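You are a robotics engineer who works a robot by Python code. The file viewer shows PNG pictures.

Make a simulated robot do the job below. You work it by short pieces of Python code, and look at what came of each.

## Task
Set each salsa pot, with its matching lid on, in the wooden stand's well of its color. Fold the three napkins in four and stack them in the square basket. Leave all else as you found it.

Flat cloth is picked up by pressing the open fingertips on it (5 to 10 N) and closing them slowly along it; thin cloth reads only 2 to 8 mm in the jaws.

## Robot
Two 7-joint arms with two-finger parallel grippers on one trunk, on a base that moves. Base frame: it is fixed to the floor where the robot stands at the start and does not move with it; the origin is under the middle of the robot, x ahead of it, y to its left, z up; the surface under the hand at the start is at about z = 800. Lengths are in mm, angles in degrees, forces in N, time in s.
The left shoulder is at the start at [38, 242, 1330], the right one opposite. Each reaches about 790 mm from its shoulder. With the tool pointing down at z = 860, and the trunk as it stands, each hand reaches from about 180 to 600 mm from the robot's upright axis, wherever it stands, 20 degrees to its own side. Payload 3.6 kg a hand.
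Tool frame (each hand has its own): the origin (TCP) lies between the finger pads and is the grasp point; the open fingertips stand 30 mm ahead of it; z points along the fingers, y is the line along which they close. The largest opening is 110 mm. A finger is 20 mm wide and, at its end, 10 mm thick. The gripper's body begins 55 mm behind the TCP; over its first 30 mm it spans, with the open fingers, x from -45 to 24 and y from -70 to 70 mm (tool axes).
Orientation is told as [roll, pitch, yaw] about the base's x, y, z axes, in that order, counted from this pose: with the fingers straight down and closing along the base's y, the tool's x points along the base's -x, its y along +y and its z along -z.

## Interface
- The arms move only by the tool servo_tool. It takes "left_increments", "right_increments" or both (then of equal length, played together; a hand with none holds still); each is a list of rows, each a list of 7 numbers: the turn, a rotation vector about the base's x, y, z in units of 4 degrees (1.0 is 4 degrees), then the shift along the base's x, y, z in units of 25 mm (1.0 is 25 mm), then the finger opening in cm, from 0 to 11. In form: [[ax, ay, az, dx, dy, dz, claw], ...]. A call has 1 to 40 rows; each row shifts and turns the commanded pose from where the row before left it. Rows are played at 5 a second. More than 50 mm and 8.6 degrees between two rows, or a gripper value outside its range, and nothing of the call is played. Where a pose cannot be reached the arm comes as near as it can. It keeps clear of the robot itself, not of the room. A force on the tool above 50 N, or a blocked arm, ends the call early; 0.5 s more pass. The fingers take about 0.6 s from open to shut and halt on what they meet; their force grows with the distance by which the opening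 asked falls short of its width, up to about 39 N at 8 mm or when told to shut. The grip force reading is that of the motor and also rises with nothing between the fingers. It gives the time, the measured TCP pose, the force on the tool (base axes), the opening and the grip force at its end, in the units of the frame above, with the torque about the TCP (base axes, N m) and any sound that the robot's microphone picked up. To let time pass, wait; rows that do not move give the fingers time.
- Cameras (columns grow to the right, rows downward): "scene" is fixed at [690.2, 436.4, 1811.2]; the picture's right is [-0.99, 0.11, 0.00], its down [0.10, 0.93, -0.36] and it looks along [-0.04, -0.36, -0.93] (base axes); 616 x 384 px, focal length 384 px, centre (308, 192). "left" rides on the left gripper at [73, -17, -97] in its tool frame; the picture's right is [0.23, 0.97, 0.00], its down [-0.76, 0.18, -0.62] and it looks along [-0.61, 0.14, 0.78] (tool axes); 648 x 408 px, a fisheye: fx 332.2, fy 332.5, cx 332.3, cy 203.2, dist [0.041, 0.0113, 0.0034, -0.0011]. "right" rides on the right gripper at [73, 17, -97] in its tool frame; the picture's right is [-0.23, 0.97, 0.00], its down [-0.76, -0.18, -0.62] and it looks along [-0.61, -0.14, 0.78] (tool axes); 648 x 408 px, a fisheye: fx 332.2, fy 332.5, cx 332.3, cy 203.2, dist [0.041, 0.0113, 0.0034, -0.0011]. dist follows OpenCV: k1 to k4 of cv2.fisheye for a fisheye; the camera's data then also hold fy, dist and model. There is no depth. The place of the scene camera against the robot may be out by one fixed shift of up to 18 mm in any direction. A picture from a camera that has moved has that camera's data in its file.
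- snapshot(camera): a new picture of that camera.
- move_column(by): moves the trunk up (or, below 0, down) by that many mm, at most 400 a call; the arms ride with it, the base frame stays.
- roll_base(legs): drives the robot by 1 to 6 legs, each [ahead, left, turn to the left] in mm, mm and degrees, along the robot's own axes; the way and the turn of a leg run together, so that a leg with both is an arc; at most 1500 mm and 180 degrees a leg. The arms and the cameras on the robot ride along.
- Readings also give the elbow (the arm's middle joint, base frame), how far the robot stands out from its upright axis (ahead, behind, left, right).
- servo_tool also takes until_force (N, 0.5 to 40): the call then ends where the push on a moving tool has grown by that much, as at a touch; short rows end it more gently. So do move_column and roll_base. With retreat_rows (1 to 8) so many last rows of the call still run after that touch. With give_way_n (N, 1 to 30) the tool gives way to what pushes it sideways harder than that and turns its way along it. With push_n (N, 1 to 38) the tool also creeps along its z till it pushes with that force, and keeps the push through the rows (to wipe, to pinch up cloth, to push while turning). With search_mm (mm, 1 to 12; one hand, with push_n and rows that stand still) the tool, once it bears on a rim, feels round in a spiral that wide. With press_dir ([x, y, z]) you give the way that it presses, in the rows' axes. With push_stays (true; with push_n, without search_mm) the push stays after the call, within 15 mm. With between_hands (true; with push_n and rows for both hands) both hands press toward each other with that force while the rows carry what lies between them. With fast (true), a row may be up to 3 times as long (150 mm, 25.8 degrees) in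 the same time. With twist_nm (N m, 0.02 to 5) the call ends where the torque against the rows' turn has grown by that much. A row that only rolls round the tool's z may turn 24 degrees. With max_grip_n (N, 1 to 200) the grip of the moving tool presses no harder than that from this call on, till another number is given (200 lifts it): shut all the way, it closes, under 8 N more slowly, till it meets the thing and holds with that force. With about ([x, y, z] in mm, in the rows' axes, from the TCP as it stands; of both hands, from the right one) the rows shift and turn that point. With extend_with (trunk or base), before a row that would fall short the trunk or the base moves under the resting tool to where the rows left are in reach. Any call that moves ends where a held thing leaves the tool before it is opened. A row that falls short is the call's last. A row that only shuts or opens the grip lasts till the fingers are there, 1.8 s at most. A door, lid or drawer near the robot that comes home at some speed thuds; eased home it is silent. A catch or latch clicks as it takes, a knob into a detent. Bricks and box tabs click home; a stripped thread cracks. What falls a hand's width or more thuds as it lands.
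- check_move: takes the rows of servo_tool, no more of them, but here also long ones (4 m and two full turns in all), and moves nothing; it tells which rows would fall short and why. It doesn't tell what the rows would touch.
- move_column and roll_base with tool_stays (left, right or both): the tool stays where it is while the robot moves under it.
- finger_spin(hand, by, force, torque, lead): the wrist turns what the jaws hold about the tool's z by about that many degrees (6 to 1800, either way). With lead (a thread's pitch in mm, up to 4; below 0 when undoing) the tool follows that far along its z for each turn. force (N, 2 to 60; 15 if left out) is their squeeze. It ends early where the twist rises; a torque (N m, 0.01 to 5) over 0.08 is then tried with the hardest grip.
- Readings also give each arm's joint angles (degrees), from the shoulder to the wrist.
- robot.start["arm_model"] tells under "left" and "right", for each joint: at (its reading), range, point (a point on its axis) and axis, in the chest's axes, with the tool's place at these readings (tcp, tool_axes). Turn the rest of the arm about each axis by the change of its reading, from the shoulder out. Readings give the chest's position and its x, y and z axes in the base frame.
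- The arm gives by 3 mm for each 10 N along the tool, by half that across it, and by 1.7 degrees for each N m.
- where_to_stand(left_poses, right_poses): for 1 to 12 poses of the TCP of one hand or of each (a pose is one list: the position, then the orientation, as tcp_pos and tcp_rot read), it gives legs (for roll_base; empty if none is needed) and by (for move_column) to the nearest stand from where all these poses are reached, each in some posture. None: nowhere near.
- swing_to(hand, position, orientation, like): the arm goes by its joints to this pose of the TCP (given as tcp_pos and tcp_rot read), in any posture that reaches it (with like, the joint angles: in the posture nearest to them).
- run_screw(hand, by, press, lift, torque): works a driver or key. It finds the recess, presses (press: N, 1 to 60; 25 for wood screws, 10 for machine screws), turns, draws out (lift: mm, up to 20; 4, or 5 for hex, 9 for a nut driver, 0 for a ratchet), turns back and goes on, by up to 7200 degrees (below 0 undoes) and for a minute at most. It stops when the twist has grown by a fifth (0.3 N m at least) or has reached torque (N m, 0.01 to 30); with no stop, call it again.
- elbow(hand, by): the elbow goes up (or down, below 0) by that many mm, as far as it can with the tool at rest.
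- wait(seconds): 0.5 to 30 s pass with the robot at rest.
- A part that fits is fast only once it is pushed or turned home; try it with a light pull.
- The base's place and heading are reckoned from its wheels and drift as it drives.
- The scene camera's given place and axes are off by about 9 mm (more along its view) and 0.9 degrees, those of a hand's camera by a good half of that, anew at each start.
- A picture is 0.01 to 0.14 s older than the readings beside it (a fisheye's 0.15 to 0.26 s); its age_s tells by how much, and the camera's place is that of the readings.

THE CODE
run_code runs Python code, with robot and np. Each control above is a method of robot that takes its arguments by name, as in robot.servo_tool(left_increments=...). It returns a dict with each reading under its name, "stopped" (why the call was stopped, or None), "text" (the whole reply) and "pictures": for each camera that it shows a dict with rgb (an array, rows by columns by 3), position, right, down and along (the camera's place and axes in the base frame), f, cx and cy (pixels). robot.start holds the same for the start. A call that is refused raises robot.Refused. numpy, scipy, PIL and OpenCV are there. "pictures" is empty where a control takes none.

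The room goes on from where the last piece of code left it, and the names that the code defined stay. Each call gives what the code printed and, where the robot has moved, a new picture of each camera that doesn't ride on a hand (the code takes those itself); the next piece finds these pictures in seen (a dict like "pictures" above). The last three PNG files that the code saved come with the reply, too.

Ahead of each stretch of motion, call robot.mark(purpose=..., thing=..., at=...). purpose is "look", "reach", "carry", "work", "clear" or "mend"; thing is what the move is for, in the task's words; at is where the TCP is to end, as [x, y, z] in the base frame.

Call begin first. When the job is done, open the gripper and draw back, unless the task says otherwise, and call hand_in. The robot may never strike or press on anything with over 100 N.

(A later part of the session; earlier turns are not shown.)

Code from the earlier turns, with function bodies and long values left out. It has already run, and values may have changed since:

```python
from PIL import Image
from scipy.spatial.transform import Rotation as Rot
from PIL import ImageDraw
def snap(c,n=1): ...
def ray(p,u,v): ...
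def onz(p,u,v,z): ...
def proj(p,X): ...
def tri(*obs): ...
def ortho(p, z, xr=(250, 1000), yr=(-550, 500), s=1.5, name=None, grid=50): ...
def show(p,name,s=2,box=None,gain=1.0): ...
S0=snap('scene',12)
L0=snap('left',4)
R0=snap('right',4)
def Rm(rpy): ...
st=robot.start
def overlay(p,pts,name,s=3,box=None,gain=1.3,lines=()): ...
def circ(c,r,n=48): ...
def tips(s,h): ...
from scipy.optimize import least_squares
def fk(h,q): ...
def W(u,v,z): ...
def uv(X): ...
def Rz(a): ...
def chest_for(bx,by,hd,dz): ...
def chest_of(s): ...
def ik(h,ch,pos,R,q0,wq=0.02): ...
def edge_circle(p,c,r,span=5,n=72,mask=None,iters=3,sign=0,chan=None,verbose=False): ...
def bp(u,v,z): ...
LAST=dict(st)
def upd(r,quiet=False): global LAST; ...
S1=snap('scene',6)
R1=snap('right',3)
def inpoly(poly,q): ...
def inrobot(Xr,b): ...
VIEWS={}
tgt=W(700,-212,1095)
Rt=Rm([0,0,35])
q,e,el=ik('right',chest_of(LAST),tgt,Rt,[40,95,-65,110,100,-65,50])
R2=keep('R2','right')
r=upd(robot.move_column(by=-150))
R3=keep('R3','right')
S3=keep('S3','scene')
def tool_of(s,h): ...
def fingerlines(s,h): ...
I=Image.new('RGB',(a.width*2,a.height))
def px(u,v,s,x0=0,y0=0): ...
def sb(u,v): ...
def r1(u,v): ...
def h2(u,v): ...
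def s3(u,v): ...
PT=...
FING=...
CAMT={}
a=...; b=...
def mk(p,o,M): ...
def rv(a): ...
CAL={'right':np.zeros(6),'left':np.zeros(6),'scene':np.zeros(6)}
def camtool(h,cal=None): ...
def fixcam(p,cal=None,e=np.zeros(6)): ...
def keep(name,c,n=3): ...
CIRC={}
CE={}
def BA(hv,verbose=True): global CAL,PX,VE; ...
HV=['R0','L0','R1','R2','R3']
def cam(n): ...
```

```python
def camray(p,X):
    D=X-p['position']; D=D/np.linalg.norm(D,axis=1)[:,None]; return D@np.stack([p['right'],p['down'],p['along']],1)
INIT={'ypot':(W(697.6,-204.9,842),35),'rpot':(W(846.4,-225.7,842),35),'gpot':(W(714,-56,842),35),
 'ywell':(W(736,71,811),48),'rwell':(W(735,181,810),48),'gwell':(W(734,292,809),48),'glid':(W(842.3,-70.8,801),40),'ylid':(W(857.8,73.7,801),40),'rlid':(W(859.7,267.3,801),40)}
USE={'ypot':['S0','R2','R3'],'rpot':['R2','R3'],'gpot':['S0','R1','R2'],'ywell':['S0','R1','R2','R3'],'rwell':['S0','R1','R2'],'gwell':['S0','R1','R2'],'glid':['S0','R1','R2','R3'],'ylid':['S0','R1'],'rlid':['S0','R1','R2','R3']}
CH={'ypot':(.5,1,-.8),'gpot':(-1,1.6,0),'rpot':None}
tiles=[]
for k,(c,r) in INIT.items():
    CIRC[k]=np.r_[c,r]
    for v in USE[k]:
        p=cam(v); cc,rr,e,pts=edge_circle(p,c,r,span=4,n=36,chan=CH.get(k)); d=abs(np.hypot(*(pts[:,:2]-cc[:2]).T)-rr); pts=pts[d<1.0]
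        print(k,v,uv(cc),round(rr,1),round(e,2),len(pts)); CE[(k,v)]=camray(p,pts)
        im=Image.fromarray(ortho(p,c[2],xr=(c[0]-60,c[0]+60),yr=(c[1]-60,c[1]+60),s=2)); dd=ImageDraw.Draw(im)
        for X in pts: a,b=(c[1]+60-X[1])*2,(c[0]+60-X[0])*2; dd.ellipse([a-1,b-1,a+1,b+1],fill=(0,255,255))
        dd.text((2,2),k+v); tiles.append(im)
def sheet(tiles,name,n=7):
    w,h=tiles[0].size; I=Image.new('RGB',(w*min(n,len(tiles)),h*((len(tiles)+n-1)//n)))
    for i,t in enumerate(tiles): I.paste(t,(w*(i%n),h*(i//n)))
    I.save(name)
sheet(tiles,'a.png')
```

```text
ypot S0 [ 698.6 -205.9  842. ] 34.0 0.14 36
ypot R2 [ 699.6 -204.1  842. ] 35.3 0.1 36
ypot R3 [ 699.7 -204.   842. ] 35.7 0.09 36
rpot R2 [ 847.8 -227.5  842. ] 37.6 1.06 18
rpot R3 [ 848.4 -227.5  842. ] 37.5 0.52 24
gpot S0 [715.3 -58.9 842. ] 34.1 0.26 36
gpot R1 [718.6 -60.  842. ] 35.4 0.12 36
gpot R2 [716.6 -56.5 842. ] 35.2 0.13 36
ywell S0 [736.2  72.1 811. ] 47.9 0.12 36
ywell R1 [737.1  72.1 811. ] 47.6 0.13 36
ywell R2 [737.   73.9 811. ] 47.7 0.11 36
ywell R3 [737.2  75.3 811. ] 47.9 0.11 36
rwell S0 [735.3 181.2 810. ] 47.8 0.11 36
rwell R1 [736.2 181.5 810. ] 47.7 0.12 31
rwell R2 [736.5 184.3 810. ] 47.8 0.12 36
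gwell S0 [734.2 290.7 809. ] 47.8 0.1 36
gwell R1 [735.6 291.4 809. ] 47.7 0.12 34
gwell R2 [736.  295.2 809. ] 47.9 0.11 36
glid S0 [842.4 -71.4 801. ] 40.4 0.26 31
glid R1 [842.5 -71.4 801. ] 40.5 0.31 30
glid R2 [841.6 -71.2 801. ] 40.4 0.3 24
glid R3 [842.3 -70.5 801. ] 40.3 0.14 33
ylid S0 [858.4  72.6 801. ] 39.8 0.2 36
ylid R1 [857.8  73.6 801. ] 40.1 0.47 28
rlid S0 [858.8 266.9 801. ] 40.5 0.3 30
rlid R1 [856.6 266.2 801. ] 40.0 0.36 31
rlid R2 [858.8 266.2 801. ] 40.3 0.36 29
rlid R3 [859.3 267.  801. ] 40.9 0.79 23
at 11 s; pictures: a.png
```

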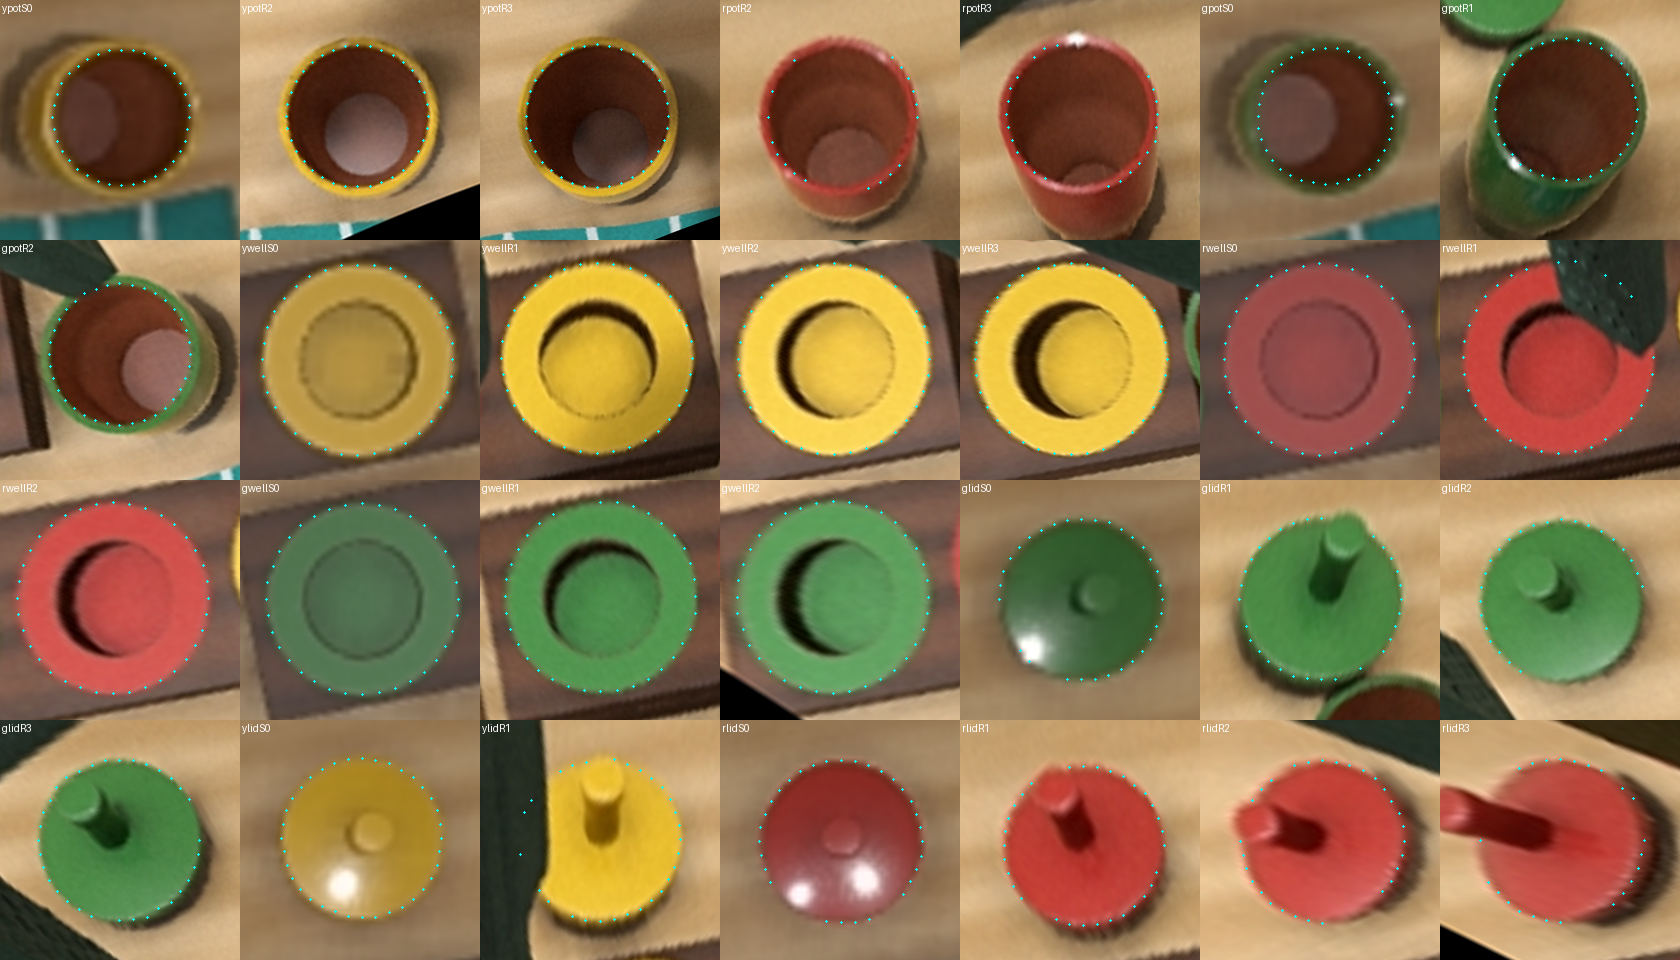

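```python
BA(HV)
from scipy.spatial.transform import Slerp
from scipy.interpolate import PchipInterpolator
def cur(h): return tool_of(LAST,h)
CLAW={'left':11.0,'right':11.0}
def curve(P,blend):
    # polyline with rounded corners, densely sampled; returns points and waypoint parameter
    P=np.array(P,float); out=[P[0]]; par=[0.]
    for i in range(1,len(P)):
        a,b=P[i-1],P[i]; L=np.linalg.norm(b-a)+1e-9
        if i<len(P)-1:
            c=P[i+1]; L2=np.linalg.norm(c-b)+1e-9; bl=blend[i-1] if np.ndim(blend) else blend; d1=min(bl,L*(.5 if i>1 else .9)); d2=min(bl,L2*(.5 if i<len(P)-2 else .9))
            p0=b-(b-a)/L*d1; p2=b+(c-b)/L2*d2
            for t in np.linspace(0,1,13): out.append((1-t)**2*p0+2*t*(1-t)*b+t*t*p2); par.append(i-d1/L*(1-t)**2+d2/L2*t*t)
        else: out.append(b); par.append(float(i))
    return np.array(out),np.array(par)
def plan(h,wps,step=35,astep=7,blend=40,n=None,ease=True):
    # wps: list of (pos, rpy|matrix|None, claw_cm|None)
    t,R=cur(h); P=[t]; Rs=[R]; C=[CLAW[h]]
    for w in wps:
        w=list(w)+[None]*(3-len(w)); P.append(P[-1] if w[0] is None else np.array(w[0],float))
        Rs.append(Rs[-1] if w[1] is None else (np.array(w[1]) if np.ndim(w[1])==2 else Rm(w[1]))); C.append(C[-1] if w[2] is None else w[2])
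    Q,par=curve(P,blend); par=np.maximum.accumulate(par)+np.arange(len(par))*1e-9; sl=Slerp(np.arange(len(P)),Rot.from_matrix(Rs))
    pp=np.linspace(0,len(P)-1,400); QQ=np.stack([np.interp(pp,par,Q[:,k]) for k in range(3)],1); RR=sl(pp)
    ds=np.maximum(np.linalg.norm(np.diff(QQ,axis=0),axis=1)/step,np.degrees((RR[1:]*RR[:-1].inv()).magnitude())/astep)+1e-6; s=np.r_[0,np.cumsum(ds)]
    need=max(1,int(np.ceil(s[-1]+(1.2 if ease and s[-1]>1 else 0)))); n=n or need
    w=np.ones(n)
    if ease and n>2: w[0]=.55; w[-1]=.35; w[-2]=min(w[-2],.85)
    sp=np.interp(np.r_[0,np.cumsum(w)]/w.sum()*s[-1],s,pp); pos=np.stack([np.interp(sp,pp,QQ[:,k]) for k in range(3)],1); rot=sl(np.clip(sp,0,len(P)-1)); cl=np.interp(sp,np.arange(len(P)),C)
    rows=np.c_[(rot[1:]*rot[:-1].inv()).as_rotvec(degrees=True)/4,np.diff(pos,axis=0)/25,np.clip(cl[1:],0,11)]
    return rows
def go(left=None,right=None,check=True,hold=0,quiet=False,step=35,astep=7,blend=40,ease=True,n=None,**kw):
    W_={h:w for h,w in(('left',left),('right',right)) if w is not None}
    n=n or max(len(plan(h,w,step,astep,blend,ease=ease)) for h,w in W_.items())
    rows={h:plan(h,w,step,astep,blend,n=n,ease=ease) for h,w in W_.items()}
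    rows={h:np.r_[r,np.tile([0,0,0,0,0,0,r[-1,6]],(hold,1))] for h,r in rows.items()}
    args={h+'_increments':np.round(r,4).tolist() for h,r in rows.items()}
    if check:
        c=robot.check_move(**args)['text']
        if 'every row is in reach' not in c or 'fall short' in c: raise Exception('check: '+c)
    r=robot.servo_tool(**args,**kw)
    for h in rows: CLAW[h]=float(rows[h][-1,6])
    return upd(r,quiet)
def grip(h,c,rows=1,**kw):
    hs=[h] if isinstance(h,str) else h
    r=robot.servo_tool(**{a+'_increments':[[0,0,0,0,0,0,c]]*rows for a in hs},**kw)
    for a in hs: CLAW[a]=c
    return upd(r)
def mark(p,t,at): robot.mark(purpose=p,thing=t,at=[round(float(a),1) for a in at])
# pot as seen from the present hand pose
p=fixcam(VIEWS['R3']); c,rr,e,_=edge_circle(p,CIRC['ypot'][:3],35.5,span=3,chan=CH['ypot']); print(uv(c),rr)
tg=np.r_[c[:2],CIRC['ypot'][2]+3]
mark('reach','yellow salsa pot',tg)
r=go(right=[(tg+[0,0,45],[0,0,35],10.5),(tg,)],step=25)
R4=keep('R4','right'); show(R4,'a.png')
```

```text
cost 34.9 1073 w 9.580652672185959
right [5.41, 4.99, 3.6, 0.05, -0.57, -0.16]
left [-1.05, 4.08, -4.69, -0.03, -0.0, 0.08]
scene [-7.08, 14.24, -13.64, -0.13, 0.38, 0.52]
R0 [-1.7, 2.8, 0.45, 0.07, -0.02, -0.08]
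L0 [-1.7, -1.46, 0.27, -0.05, 0.02, -0.22]
R1 [0.05, -0.41, 0.35, 0.21, 0.13, -0.56]
R2 [0.52, -0.54, 0.11, -0.04, -0.17, 0.07]
R3 [0.41, 0.45, -1.02, -0.1, -0.05, 0.11]
stA [684.6  14.8 811.7]
stB [789.   16.2 812.2]
stC [682.7 347.4 809.1]
stD [785.9 348.3 810.7]
tFL [648.7  22.3 796.4]
pFR [645.6  46.2 798.2]
tFR [ 651.2 -282.7  792.9]
pFL [642.8 349.  798. ]
oC [ 752.5 -335.   793.7]
tabFR [ 985.8 -533.9  789.5]
tNR [ 345.4 -275.7  796. ]
pNR [342.5  53.  803.9]
pNL [343.1 352.  805.6]
tNL [346.1  25.5 798.1]
gknob [842.5 -70.9 823.1]
yknob [858.2  73.6 824.5]
rknob [860.2 267.1 821.5]
ypot [ 698.9 -204.3  845.4] 35.0
rpot [ 846.9 -227.5  844.1] 37.3
gpot [716.  -57.8 844.9] 34.9
ywell [736.7  72.6 812.7] 47.5
rwell [735.8 181.7 812.3] 47.5
gwell [735.1 290.9 812. ] 47.6
glid [842.2 -71.  801.7] 40.2
ylid [858.8  73.2 801.3] 40.1
rlid [859.5 266.8 800.8] 40.4
[ 698.7 -204.4  845.4] 35.22177591445113
t 12.2 stopped: None
  left uvz [  8.8 601.9 896.4] rot [0.4, -0.1, 55.4] F [0.1, 0.2, 0.1] op 110.1 gf 0.0 q [11, 116, -45, 122, 107, -49, 32] el [-153.  485. 1298.]
  right uvz [ 698.9 -204.4  847.9] rot [-0.2, 0.0, 35.0] F [0.2, 0.1, 0.3] op 104.0 gf 0.0 q [21, 116, -71, 116, 104, -33, 32] el [ 582. -288. 1289.]
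  extra {"right joints allow a turn about the tool's z of": [200.0, -210.0]}
at 12 s; pictures: scene, a.png
```

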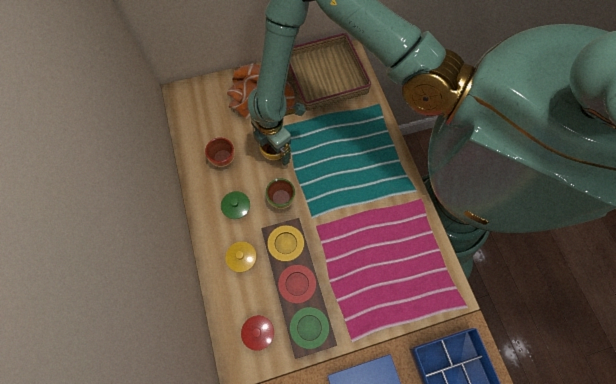

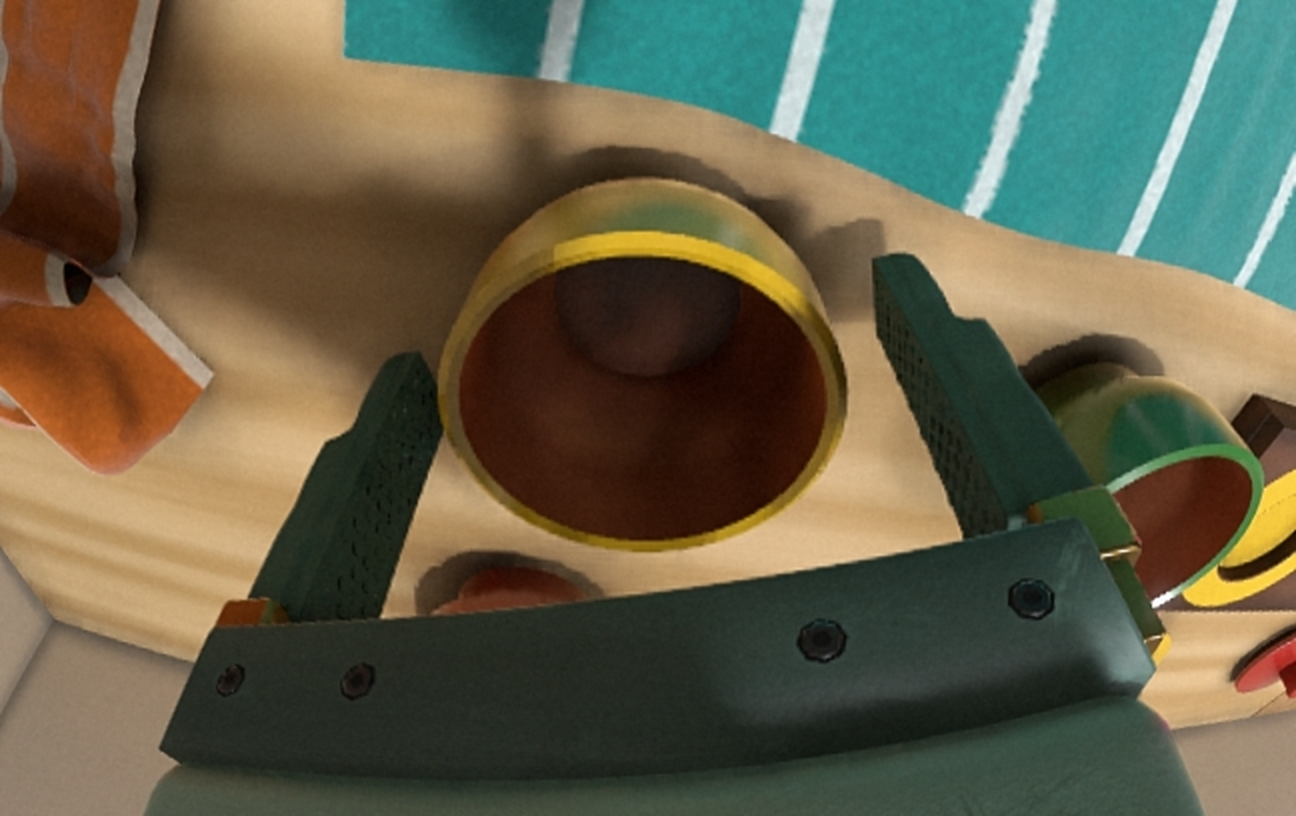

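```python
def fit3(p,c,r,chan=None,mask=None,span=3):
    # centre of a level circle of known radius, from one view
    cc,rr,e,pts=edge_circle(p,c,r,span=span,chan=chan,mask=mask); o=p['position']; c2=o+(cc-o)*r/rr
    return c2,e,rr
RIM=35.3
print('before',fit3(fixcam(R4),CIRC['ypot'][:3],RIM,CH['ypot']),cur('right')[0])
r=grip('right',0.0,max_grip_n=20)
R5=keep('R5','right'); c,e,rr=fit3(fixcam(R5),CIRC['ypot'][:3],RIM,CH['ypot']); t,R=cur('right'); print('held',c-t,e,rr)
t0=t.copy(); wl=CIRC['ywell'][:3]; 
if 70<r['right_opening']<84:
    tg=np.r_[wl[:2]-(c-t)[:2],t[2]+21+12]
    mark('carry','yellow salsa pot',tg-[0,0,20])
    r=go(right=[(t+[0,0,95],),(tg+[0,0,60],),(tg,)],step=35,blend=50)
    R6=keep('R6','right'); show(R6,'a.png'); S6=keep('S6','scene',4); show(S6,'b.png',s=6,box=(200,170,400,350),gain=1.3)
```

```text
before (array([725. , -75.5, 845.3]), np.float64(0.09873510550104925), np.float64(35.23722926667515)) [724.2 -76.1 847.9]
t 13.5 stopped: None
  left uvz [  8.8 601.8 896.3] rot [0.4, -0.1, 55.4] F [-0.1, 0.2, 0.1] op 110.1 gf 0.1 q [11, 116, -45, 122, 107, -49, 32] el [-153.  485. 1298.]
  right uvz [ 699.4 -204.4  847.8] rot [-0.2, 0.0, 35.0] F [-0.1, 0.3, 0.3] op 77.4 gf 13.3 q [21, 116, -71, 116, 104, -34, 32] el [ 582. -288. 1289.]
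  extra {'left_mean force': [0.04, 0.17, 0.11], 'right_mean force': [0.07, 0.18, 0.33], "right joints allow a turn about the tool's z of": [200.0, -210.0]}
held [ 0.9 -0.4 -0.3] 0.10156609642720582 36.09146312737985
t 16.7 stopped: None
  left uvz [  8.8 602.  896.3] rot [0.4, -0.1, 55.5] F [0.2, 0.3, -0.2] op 110.1 gf 0.0 q [11, 116, -44, 122, 107, -49, 32] el [-153.  485. 1298.]
  right uvz [735.4  73.4 881.5] rot [-0.1, -0.2, 35.0] F [0.2, 0.0, -0.8] op 77.1 gf 18.7 q [-42, 131, 11, 110, 117, -46, 68] el [ 674. -109. 1289.]
  extra {"right joints allow a turn about the tool's z of": [120.0, -250.0]}
at 17 s; pictures: scene, a.png, b.png
```

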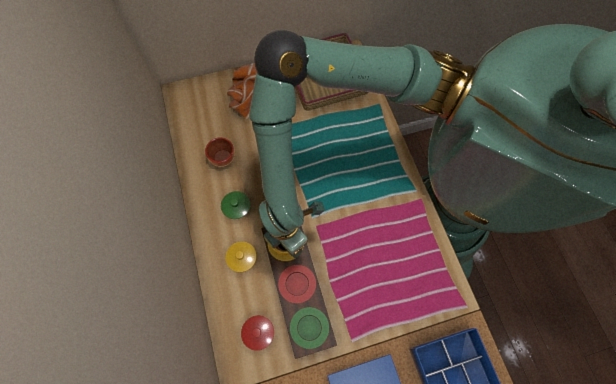

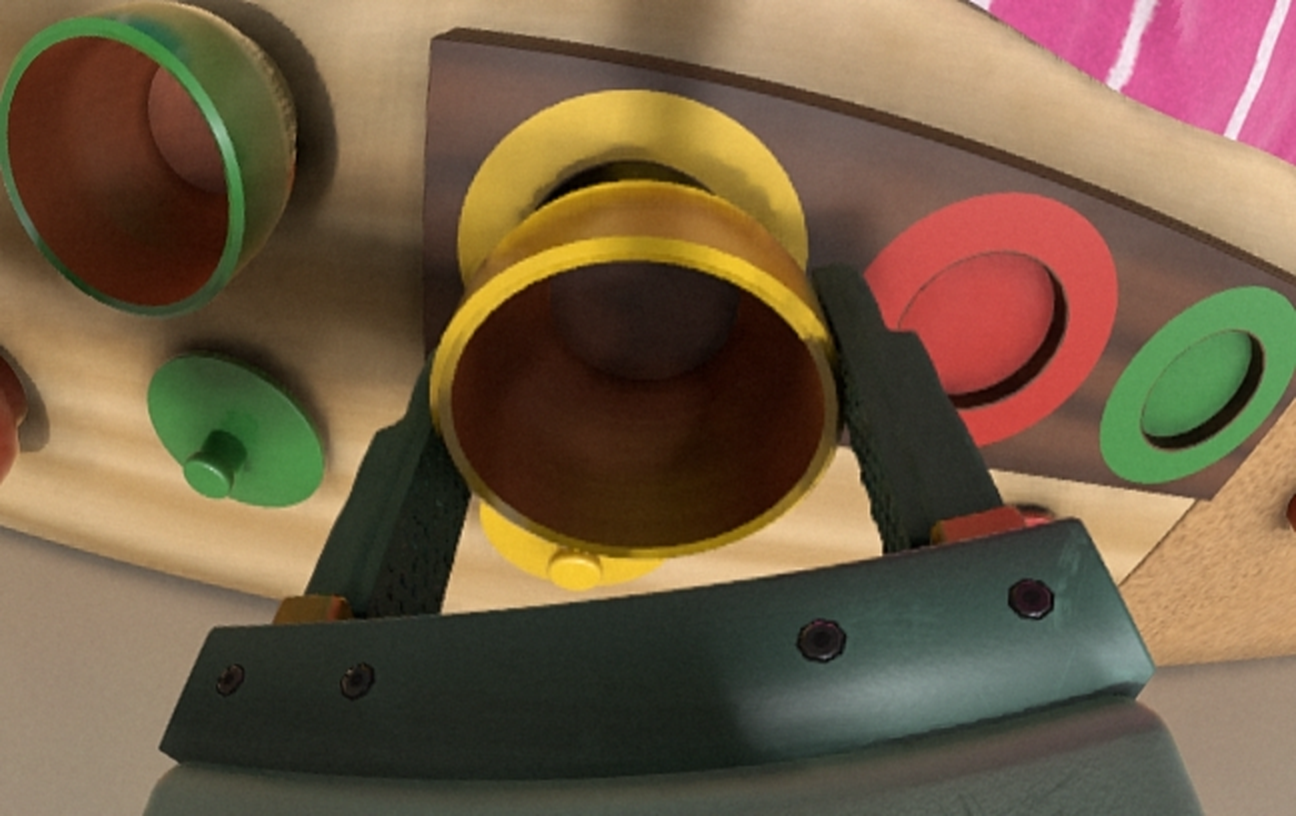

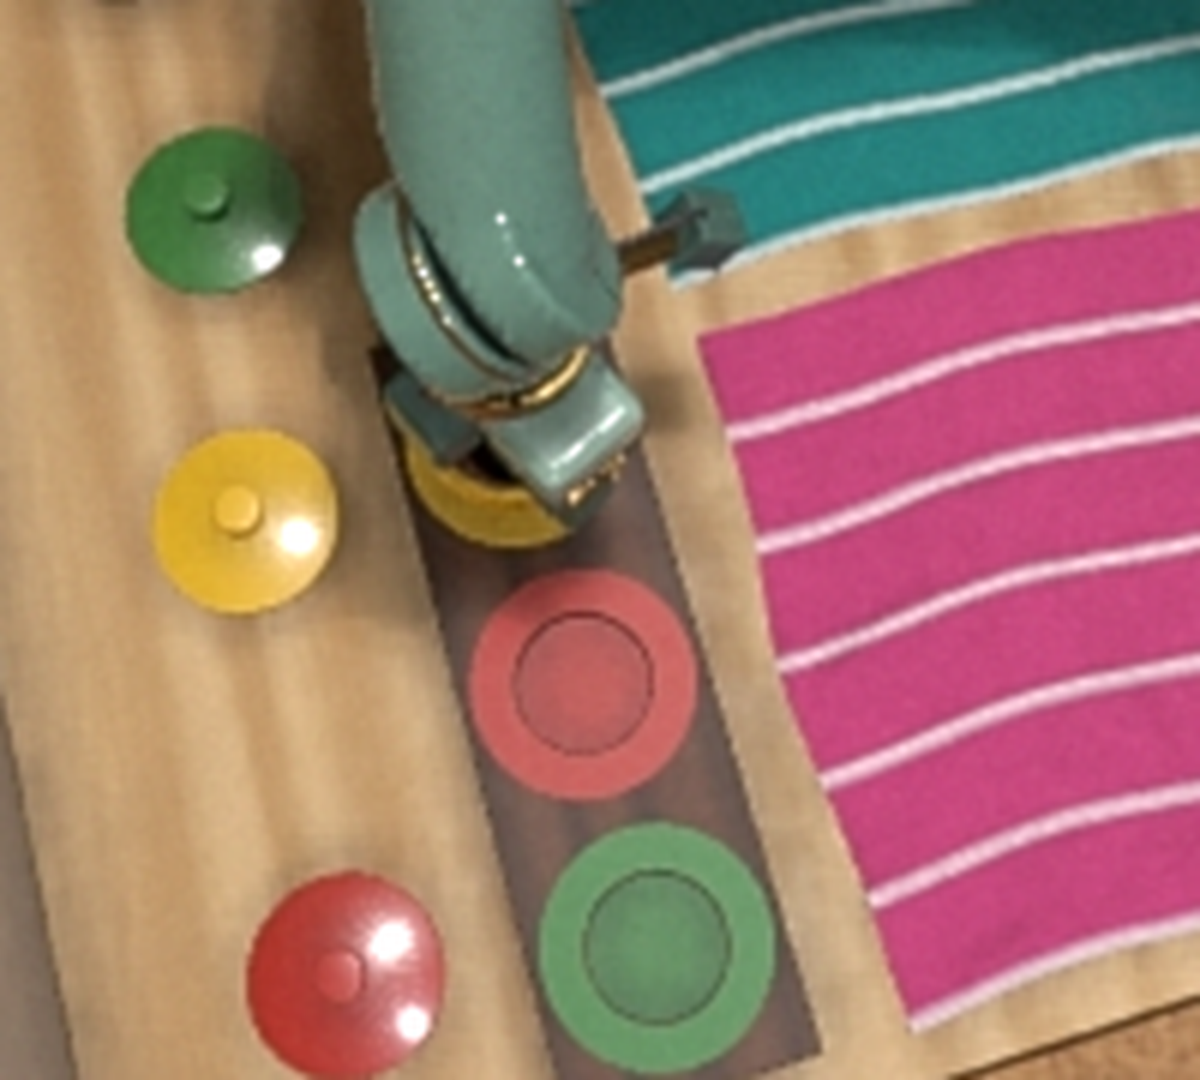

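```python
def fit3d(p,c,r,chan=None,mask=None):
    cc,rr,e,pts=edge_circle(p,c,r,span=3,chan=chan,mask=mask); o=p['position']; D=pts-o
    def f(x):
        n=np.array([x[3],x[4],1.]); n/=np.linalg.norm(n); t=((x[:3]-o)@n)/(D@n); return np.linalg.norm(o+D*t[:,None]-x[:3],axis=1)-r
    s=least_squares(f,np.r_[cc,0,0],loss='soft_l1',f_scale=.3); return s.x[:3],np.degrees(s.x[3:]),np.median(abs(s.fun))
for n in('R3','R4','R5','R6'):
    p=fixcam(VIEWS[n]); t,R=tool_of(VIEWS[n]['state'],'right'); c0=CIRC['ypot'][:3] if n in('R3','R4') else t+[1,0,-.5]
    c,tl,e=fit3d(p,c0,RIM,CH['ypot']); print(n,c-t,tl,round(e,2))
p=fixcam(R6); t,R=cur('right')
near=lambda a: abs((a-215+180)%360-180)<75
c,rr,e,pts=edge_circle(p,CIRC['ywell'][:3],47.6,span=4,mask=near); print('ywell',c-t,rr,e, fit3(p,CIRC['ywell'][:3],47.6,mask=near))
for k in('rwell','gwell'): c,rr,e,pts=edge_circle(p,CIRC[k][:3],47.6,span=4); print(k,uv(c),rr,e)
c,rr,e,pts=edge_circle(p,CIRC['gpot'][:3],RIM,span=4,chan=CH['gpot']); print('gpot',uv(c),rr,e)
print('well inner',edge_circle(p,CIRC['rwell'][:3],29.5,span=2.5,chan=(1,0,0),mask=lambda a:abs(a-80)<80)[1])
```

```text
R3 [  -2.2    7.1 -100. ] [0.4 0.2] 0.09
R4 [ 0.6  0.6 -2.4] [0.3 0.3] 0.04
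R5 [ 0.7 -0.4  0. ] [0.3 0.2] 0.04
R6 [ 0.7 -0.3  0. ] [ 0.2 -0.2] 0.06
ywell [  3.2  -3.5 -68.8] 48.34938299143232 0.08960166318662033 (array([712.3, 199.9, 815.3]), np.float64(0.08300122225931261), np.float64(48.38095722058961))
rwell [737.2 179.9 812.3] 48.22722421677162 0.23414789775223355
gwell [736.6 290.9 812. ] 48.09334117014515 0.10947999182520363
gpot [716.8 -63.6 844.9] 36.01144546403526 0.11125891500034868
well inner 28.843140638717845
at 17 s; pictures: none, as the robot has not moved
```

```python
t,R=cur('right'); tg=t+[1.6,-3.4,0]; tg[2]=854
mark('carry','yellow salsa pot',tg+[0,0,5])
r=go(right=[(np.r_[tg[:2],874],),(tg,)],step=4,blend=3,until_force=3,ease=False)
R7=keep('R7','right'); show(R7,'a.png')
```

```text
t 18.9 stopped: stopped in row 8 (right hand): the force on the tool changed by as much as was asked; the commanded pose now lies on the row's line, as far along as the tool got
  left uvz [  8.7 602.  896.2] rot [0.4, -0.1, 55.5] F [0.3, 0.5, -0.1] op 110.1 gf 0.0 q [11, 116, -44, 122, 107, -49, 32] el [-153.  485. 1297.]
  right uvz [736.8  70.3 859.3] rot [-0.2, -0.2, 35.0] F [0.0, 0.2, -0.7] op 77.1 gf 18.9 q [-46, 131, 11, 108, 114, -43, 68] el [ 681. -102. 1275.]
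  extra {"right joints allow a turn about the tool's z of": [120.0, -250.0], 'stopped in row 8 (right hand)': "the force on the tool changed by as much as was asked; the commanded pose now lies on the row's line, as far along as the tool got"}
at 19 s; pictures: scene, a.png
```

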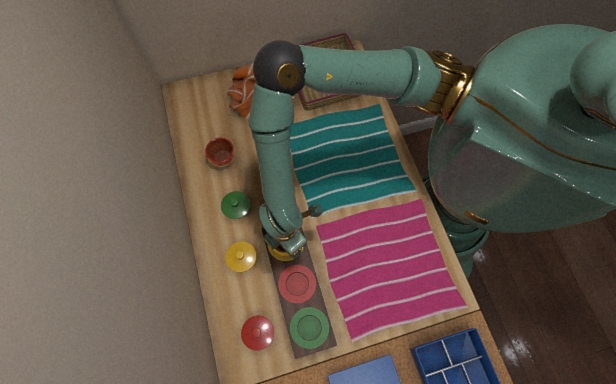

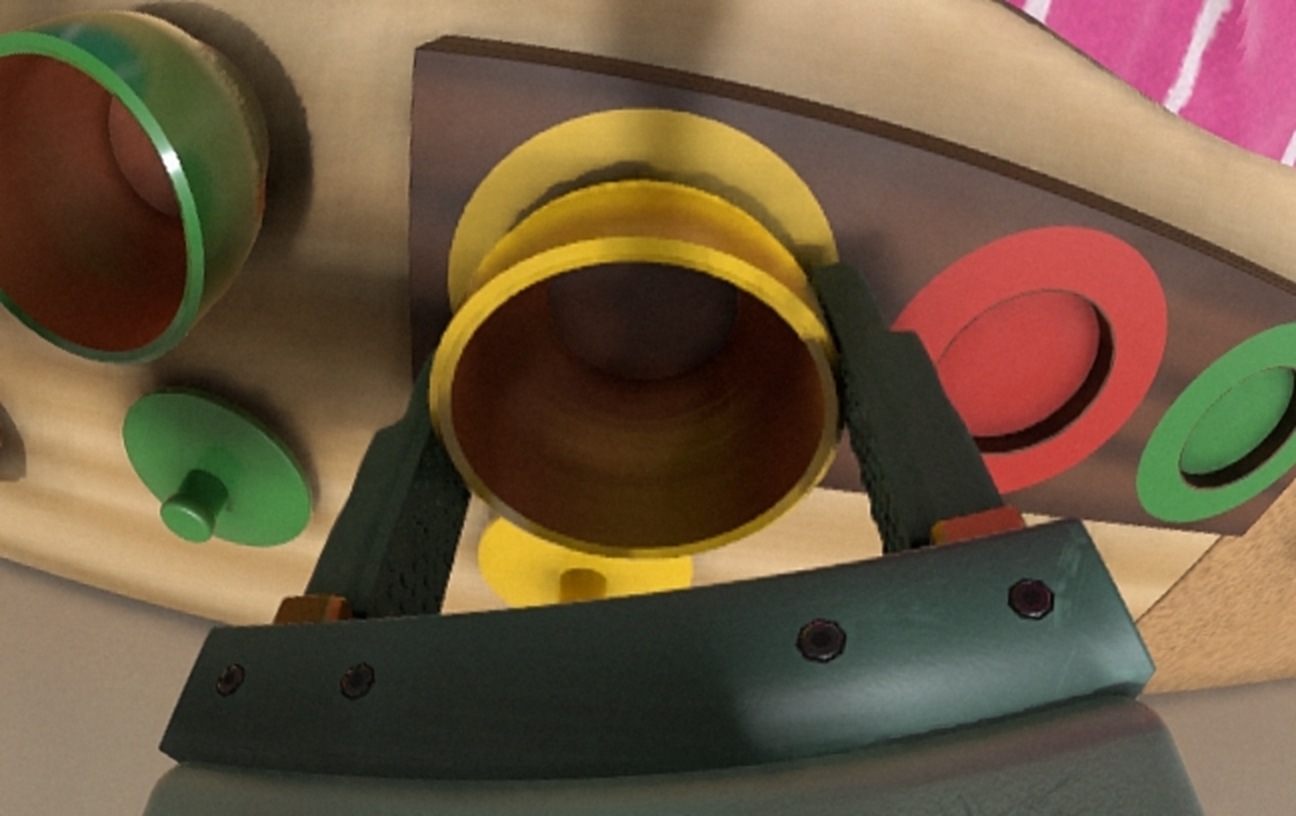

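```python
t,R=cur('right'); YP=t+[0.7,-0.3,0]
mark('clear','yellow salsa pot',t+[0,0,60])
r=grip('right',9.6)
ld=CIRC['ylid'][:3]; tg=np.r_[ld[:2]+[1,-2],880]
mark('reach','yellow lid',np.r_[tg[:2],841])
r=go(right=[(t+[0,0,65],None,9.6),(np.r_[tg[:2],925],None,6),(tg,None,4.5)],step=35,blend=35)
R8=keep('R8','right'); show(R8,'a.png'); S8=keep('S8','scene',4); show(S8,'b.png',s=6,box=(200,170,400,350),gain=1.3)
p=fixcam(R8); t,R=cur('right')
c,rr,e,pts=edge_circle(p,ld+[0,0,2],40.2,span=4); print('lid',c,c-t,rr,e,fit3(p,c,40.2))
```

```text
t 19.4 stopped: None
  left uvz [  8.8 602.1 896.2] rot [0.4, -0.1, 55.4] F [0.1, 0.1, 0.1] op 110.1 gf 0.0 q [11, 116, -44, 122, 107, -49, 32] el [-153.  485. 1298.]
  right uvz [736.7  69.6 858.7] rot [-0.2, -0.1, 35.0] F [-0.2, 0.1, 0.2] op 96.0 gf 0.0 q [-46, 131, 11, 108, 114, -43, 68] el [ 681. -102. 1275.]
  extra {'left_mean force': [0.13, 0.31, 0.05], 'right_mean force': [-0.07, 0.1, -0.05], "right joints allow a turn about the tool's z of": [120.0, -250.0]}
t 21.8 stopped: None
  left uvz [  8.8 601.9 896.3] rot [0.4, -0.1, 55.5] F [0.2, 0.4, -0.1] op 110.1 gf 0.0 q [11, 116, -44, 122, 107, -49, 32] el [-153.  485. 1298.]
  right uvz [859.   71.7 879.8] rot [-0.1, -0.2, 35.0] F [0.0, 0.1, -0.4] op 51.2 gf 0.0 q [-57, 130, 23, 77, 139, -59, 41] el [ 691.  -92. 1241.]
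  extra {"right joints allow a turn about the tool's z of": [150.0, -220.0]}
lid [830.6 222.7 803.3] [ -1.7  -1.4 -76.5] 40.10518032877231 0.12887155525169547 (array([830.7, 222.8, 802.9]), np.float64(0.1112031017666375), np.float64(40.10627231877891))
at 22 s; pictures: scene, a.png, b.png
```

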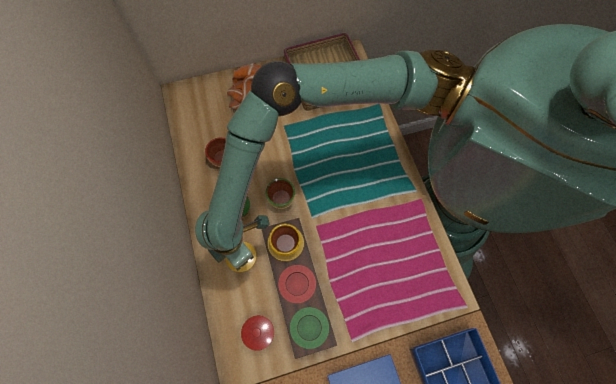

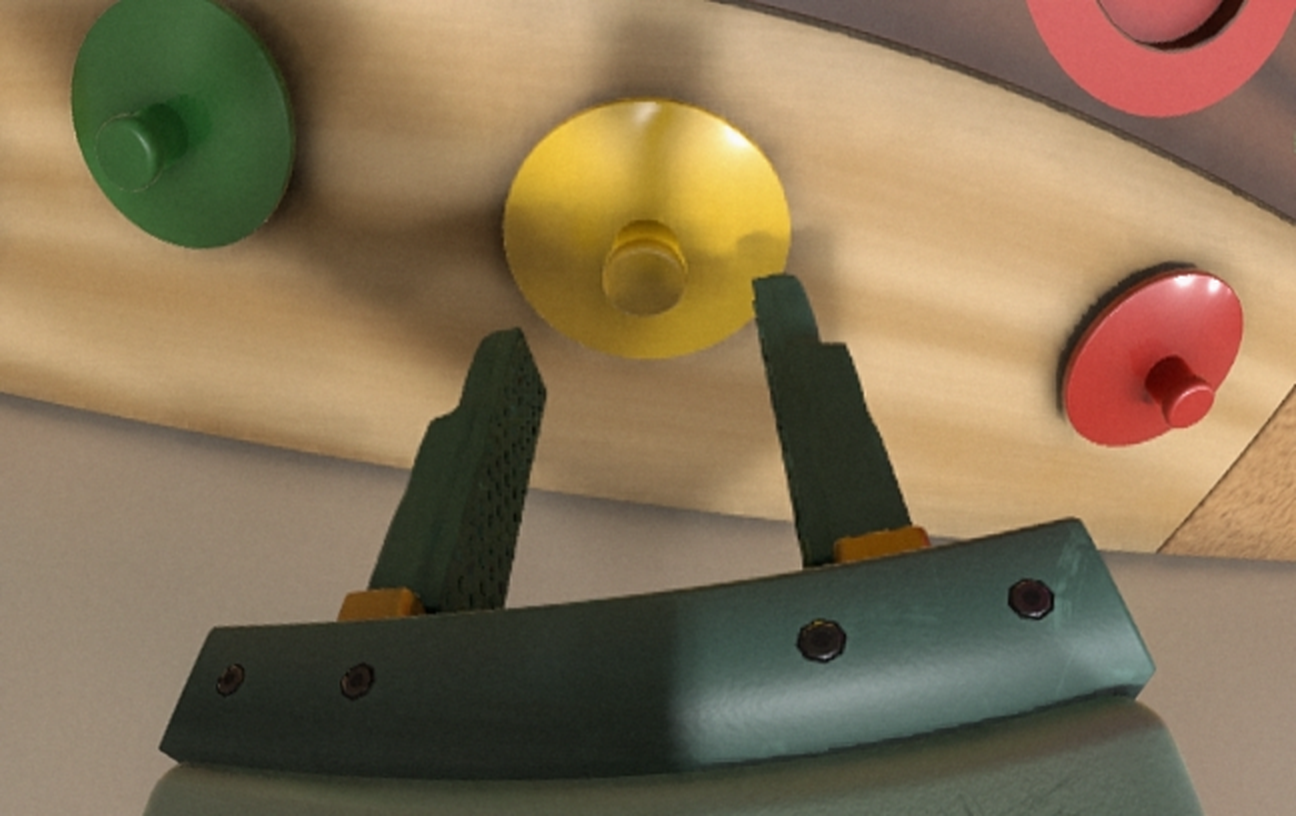

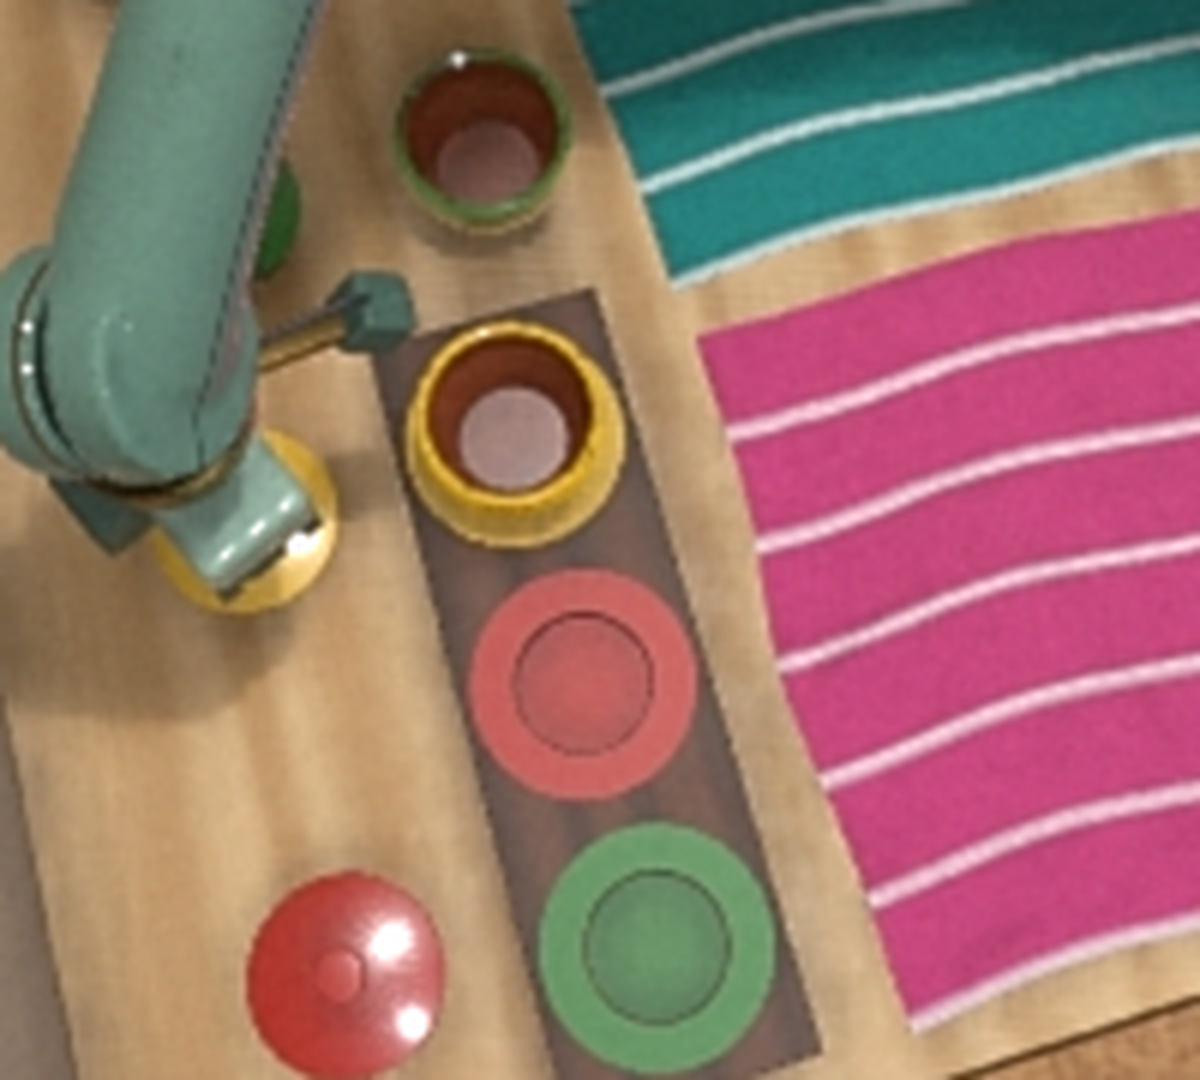

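```python
c=np.array([830.7,222.8,803.])
for nm,q in(('top centre',(645,277)),('base near',(648,221)),('top near',(646,240)),('top far',(644,315))):
    print(nm,[(z,round(float((onz(p,*h2(*q),z)-c)@Rz(35)[:,0]),1)) for z in(806,809,812,822,825,828)])
tg=np.r_[c[:2],842]
r=go(right=[(tg+[0,0,20],None,4),(tg,None,3.6)],step=18)
r=grip('right',0.0,max_grip_n=15)
R9=keep('R9','right'); show(R9,'a.png'); p=fixcam(R9); t,R=cur('right')
c,rr,e,pts=edge_circle(p,c,40.2,span=3,mask=lambda a: abs((a-215+180)%360-180)<115); print('lid',c-t,rr,e)
```

```text
top centre [(806, 9.2), (809, 7.7), (812, 6.2), (822, 1.1), (825, -0.5), (828, -2.0)]
base near [(806, -7.3), (809, -8.6), (812, -9.8), (822, -13.9), (825, -15.2), (828, -16.4)]
top near [(806, -1.9), (809, -3.3), (812, -4.6), (822, -9.0), (825, -10.4), (828, -11.7)]
top far [(806, 21.5), (809, 19.7), (812, 18.0), (822, 12.1), (825, 10.3), (828, 8.6)]
t 23.0 stopped: None
  left uvz [  8.8 602.  896.3] rot [0.4, -0.1, 55.4] F [0.3, 0.3, 0.3] op 110.1 gf 0.0 q [11, 116, -44, 122, 107, -49, 32] el [-153.  485. 1298.]
  right uvz [857.5  70.5 842.8] rot [-0.1, -0.1, 35.0] F [-0.6, -0.3, 2.0] op 36.2 gf 0.3 q [-64, 131, 25, 74, 138, -55, 39] el [ 695.  -82. 1218.]
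  extra {"right joints allow a turn about the tool's z of": [150.0, -210.0]}
t 24.2 stopped: None
  left uvz [  8.6 602.1 895.9] rot [0.4, -0.1, 55.5] F [0.1, 0.3, 0.0] op 110.1 gf 0.1 q [11, 116, -44, 122, 107, -49, 32] el [-153.  485. 1297.]
  right uvz [857.6  70.8 843.8] rot [0.1, -0.2, 35.0] F [-0.1, 1.5, 3.5] op 20.2 gf 13.7 q [-63, 131, 25, 74, 138, -54, 39] el [ 694.  -83. 1219.]
  extra {'left_mean force': [0.07, 0.3, 0.1], 'right_mean force': [0.02, 0.69, 2.85], "right joints allow a turn about the tool's z of": [150.0, -210.0]}
lid [  1.4  -0.2 -40.8] 40.816074150781915 0.099348462143098
at 24 s; pictures: scene, a.png
```

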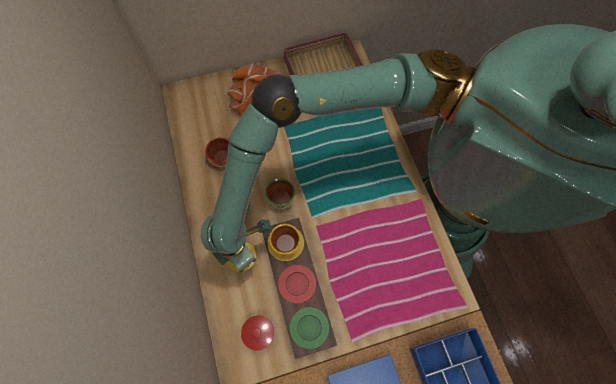

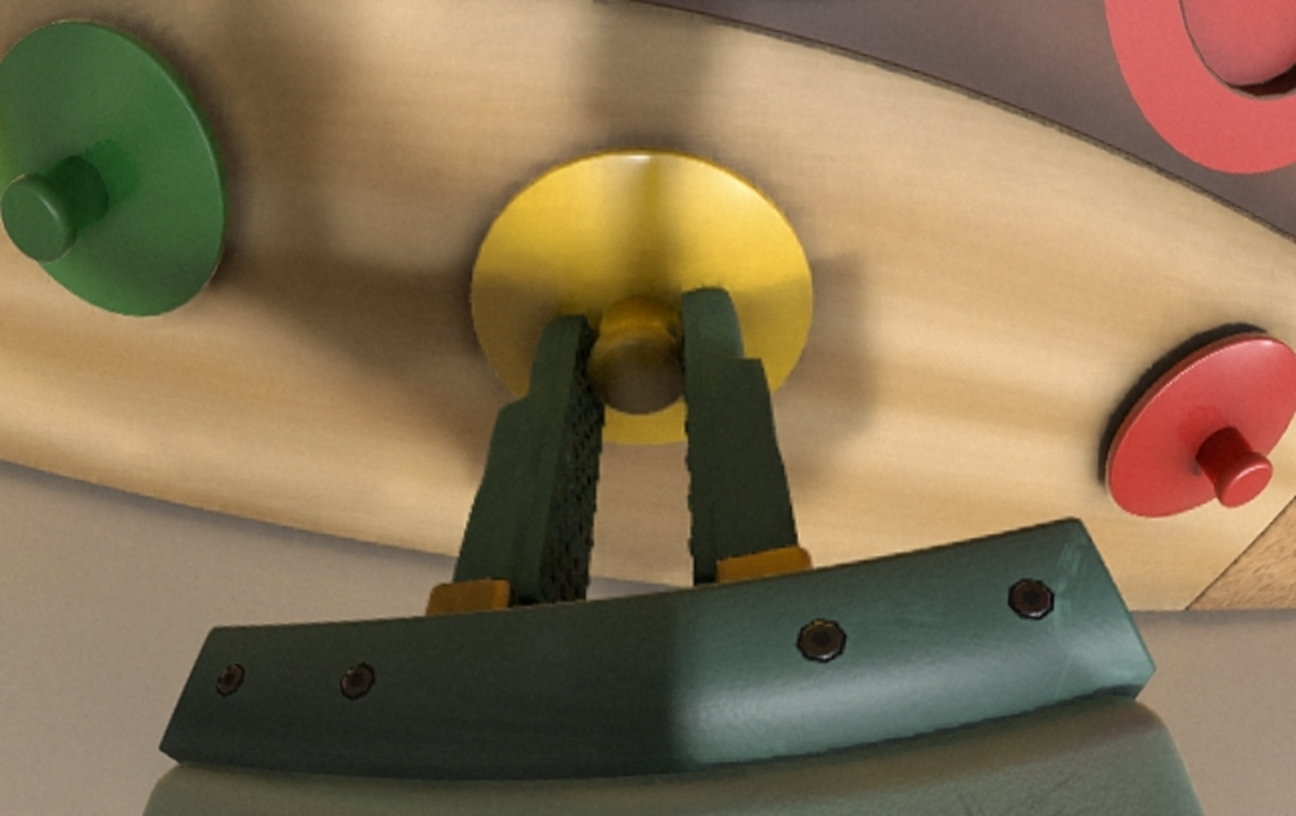

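```python
t,R=cur('right'); tg=np.r_[YP[:2]-[0.3,-0.8],922]
mark('carry','yellow lid',np.r_[tg[:2],900])
r=go(right=[(t+[0,0,105],),(tg+[0,0,26],),(tg,)],step=35,blend=35)
R10=keep('R10','right'); show(R10,'a.png'); p=fixcam(R10); t,R=cur('right')
m=lambda a: abs((a-215+180)%360-180)<115
c,e,rr=fit3(p,t+[0.5,-1,-39],40.2,mask=m); print('lid',c-t,e,rr)
c2,e,rr=fit3(p,YP,RIM,CH['ypot'],mask=lambda a: abs((a-215+180)%360-180)<55); print('pot',c2-t,e,rr)
print(edge_circle(p,YP,RIM,span=3,chan=CH['ypot'],mask=lambda a: abs((a-215+180)%360-180)<55)[0]-t)
print(fit3(p,np.r_[YP[:2],815],47.6,mask=lambda a: abs((a-215+180)%360-180)<55)[0]-t)
```

```text
t 26.3 stopped: None
  left uvz [  8.8 602.  896.3] rot [0.4, -0.1, 55.4] F [-0.1, 0.1, -0.1] op 110.1 gf 0.1 q [11, 116, -44, 122, 107, -49, 32] el [-153.  485. 1298.]
  right uvz [736.8  69.9 920.7] rot [0.0, -0.1, 35.0] F [0.0, 0.0, -0.7] op 19.8 gf 13.2 q [-34, 129, 10, 112, 122, -53, 67] el [ 664. -132. 1306.]
  extra {"right joints allow a turn about the tool's z of": [120.0, -250.0]}
lid [  0.   -0.8 -39. ] 0.1254453770179751 40.19958529672066
pot [  1.8   1.  -75.2] 0.3875876478166447 32.4143843063508
[ -4.6  -1.3 -61.4]
[  -0.7   -0.5 -106.2]
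at 26 s; pictures: scene, a.png
```

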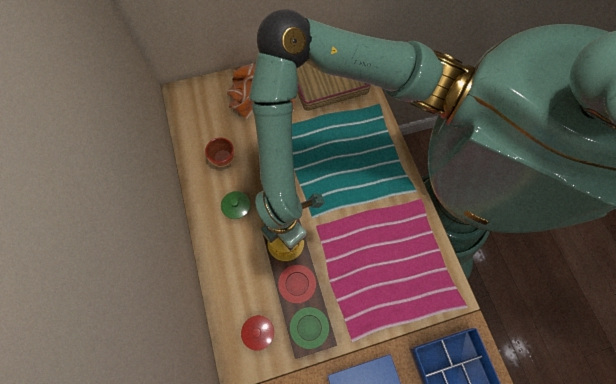

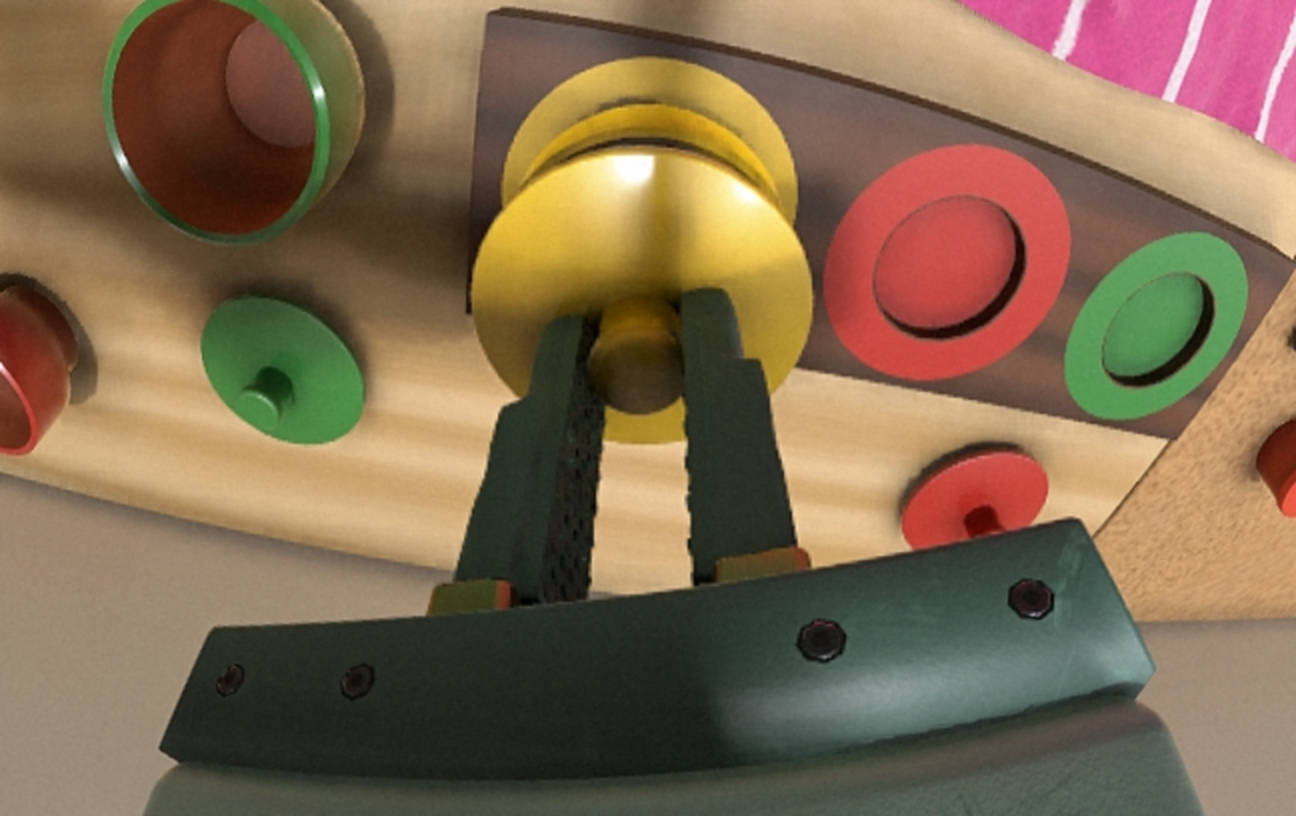

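```python
t,R=cur('right'); tg=t+[-0.4,0.2,0]; tg[2]=895
r=go(right=[(tg,)],step=4,until_force=3,ease=False)
R11=keep('R11','right'); show(R11,'a.png')
```

```text
t 28.2 stopped: stopped in row 7 (right hand): the force on the tool changed by as much as was asked; the commanded pose now lies on the row's line, as far along as the tool got
  left uvz [  8.7 602.  896.2] rot [0.4, -0.1, 55.5] F [-0.1, 0.0, 0.2] op 110.1 gf 0.2 q [11, 116, -44, 122, 107, -49, 32] el [-153.  485. 1297.]
  right uvz [737.   70.1 901.5] rot [0.0, -0.2, 35.0] F [0.0, 0.2, -0.8] op 19.8 gf 14.1 q [-38, 129, 10, 111, 119, -50, 67] el [ 669. -125. 1296.]
  extra {"right joints allow a turn about the tool's z of": [120.0, -250.0], 'stopped in row 7 (right hand)': "the force on the tool changed by as much as was asked; the commanded pose now lies on the row's line, as far along as the tool got"}
at 28 s; pictures: scene, a.png
```

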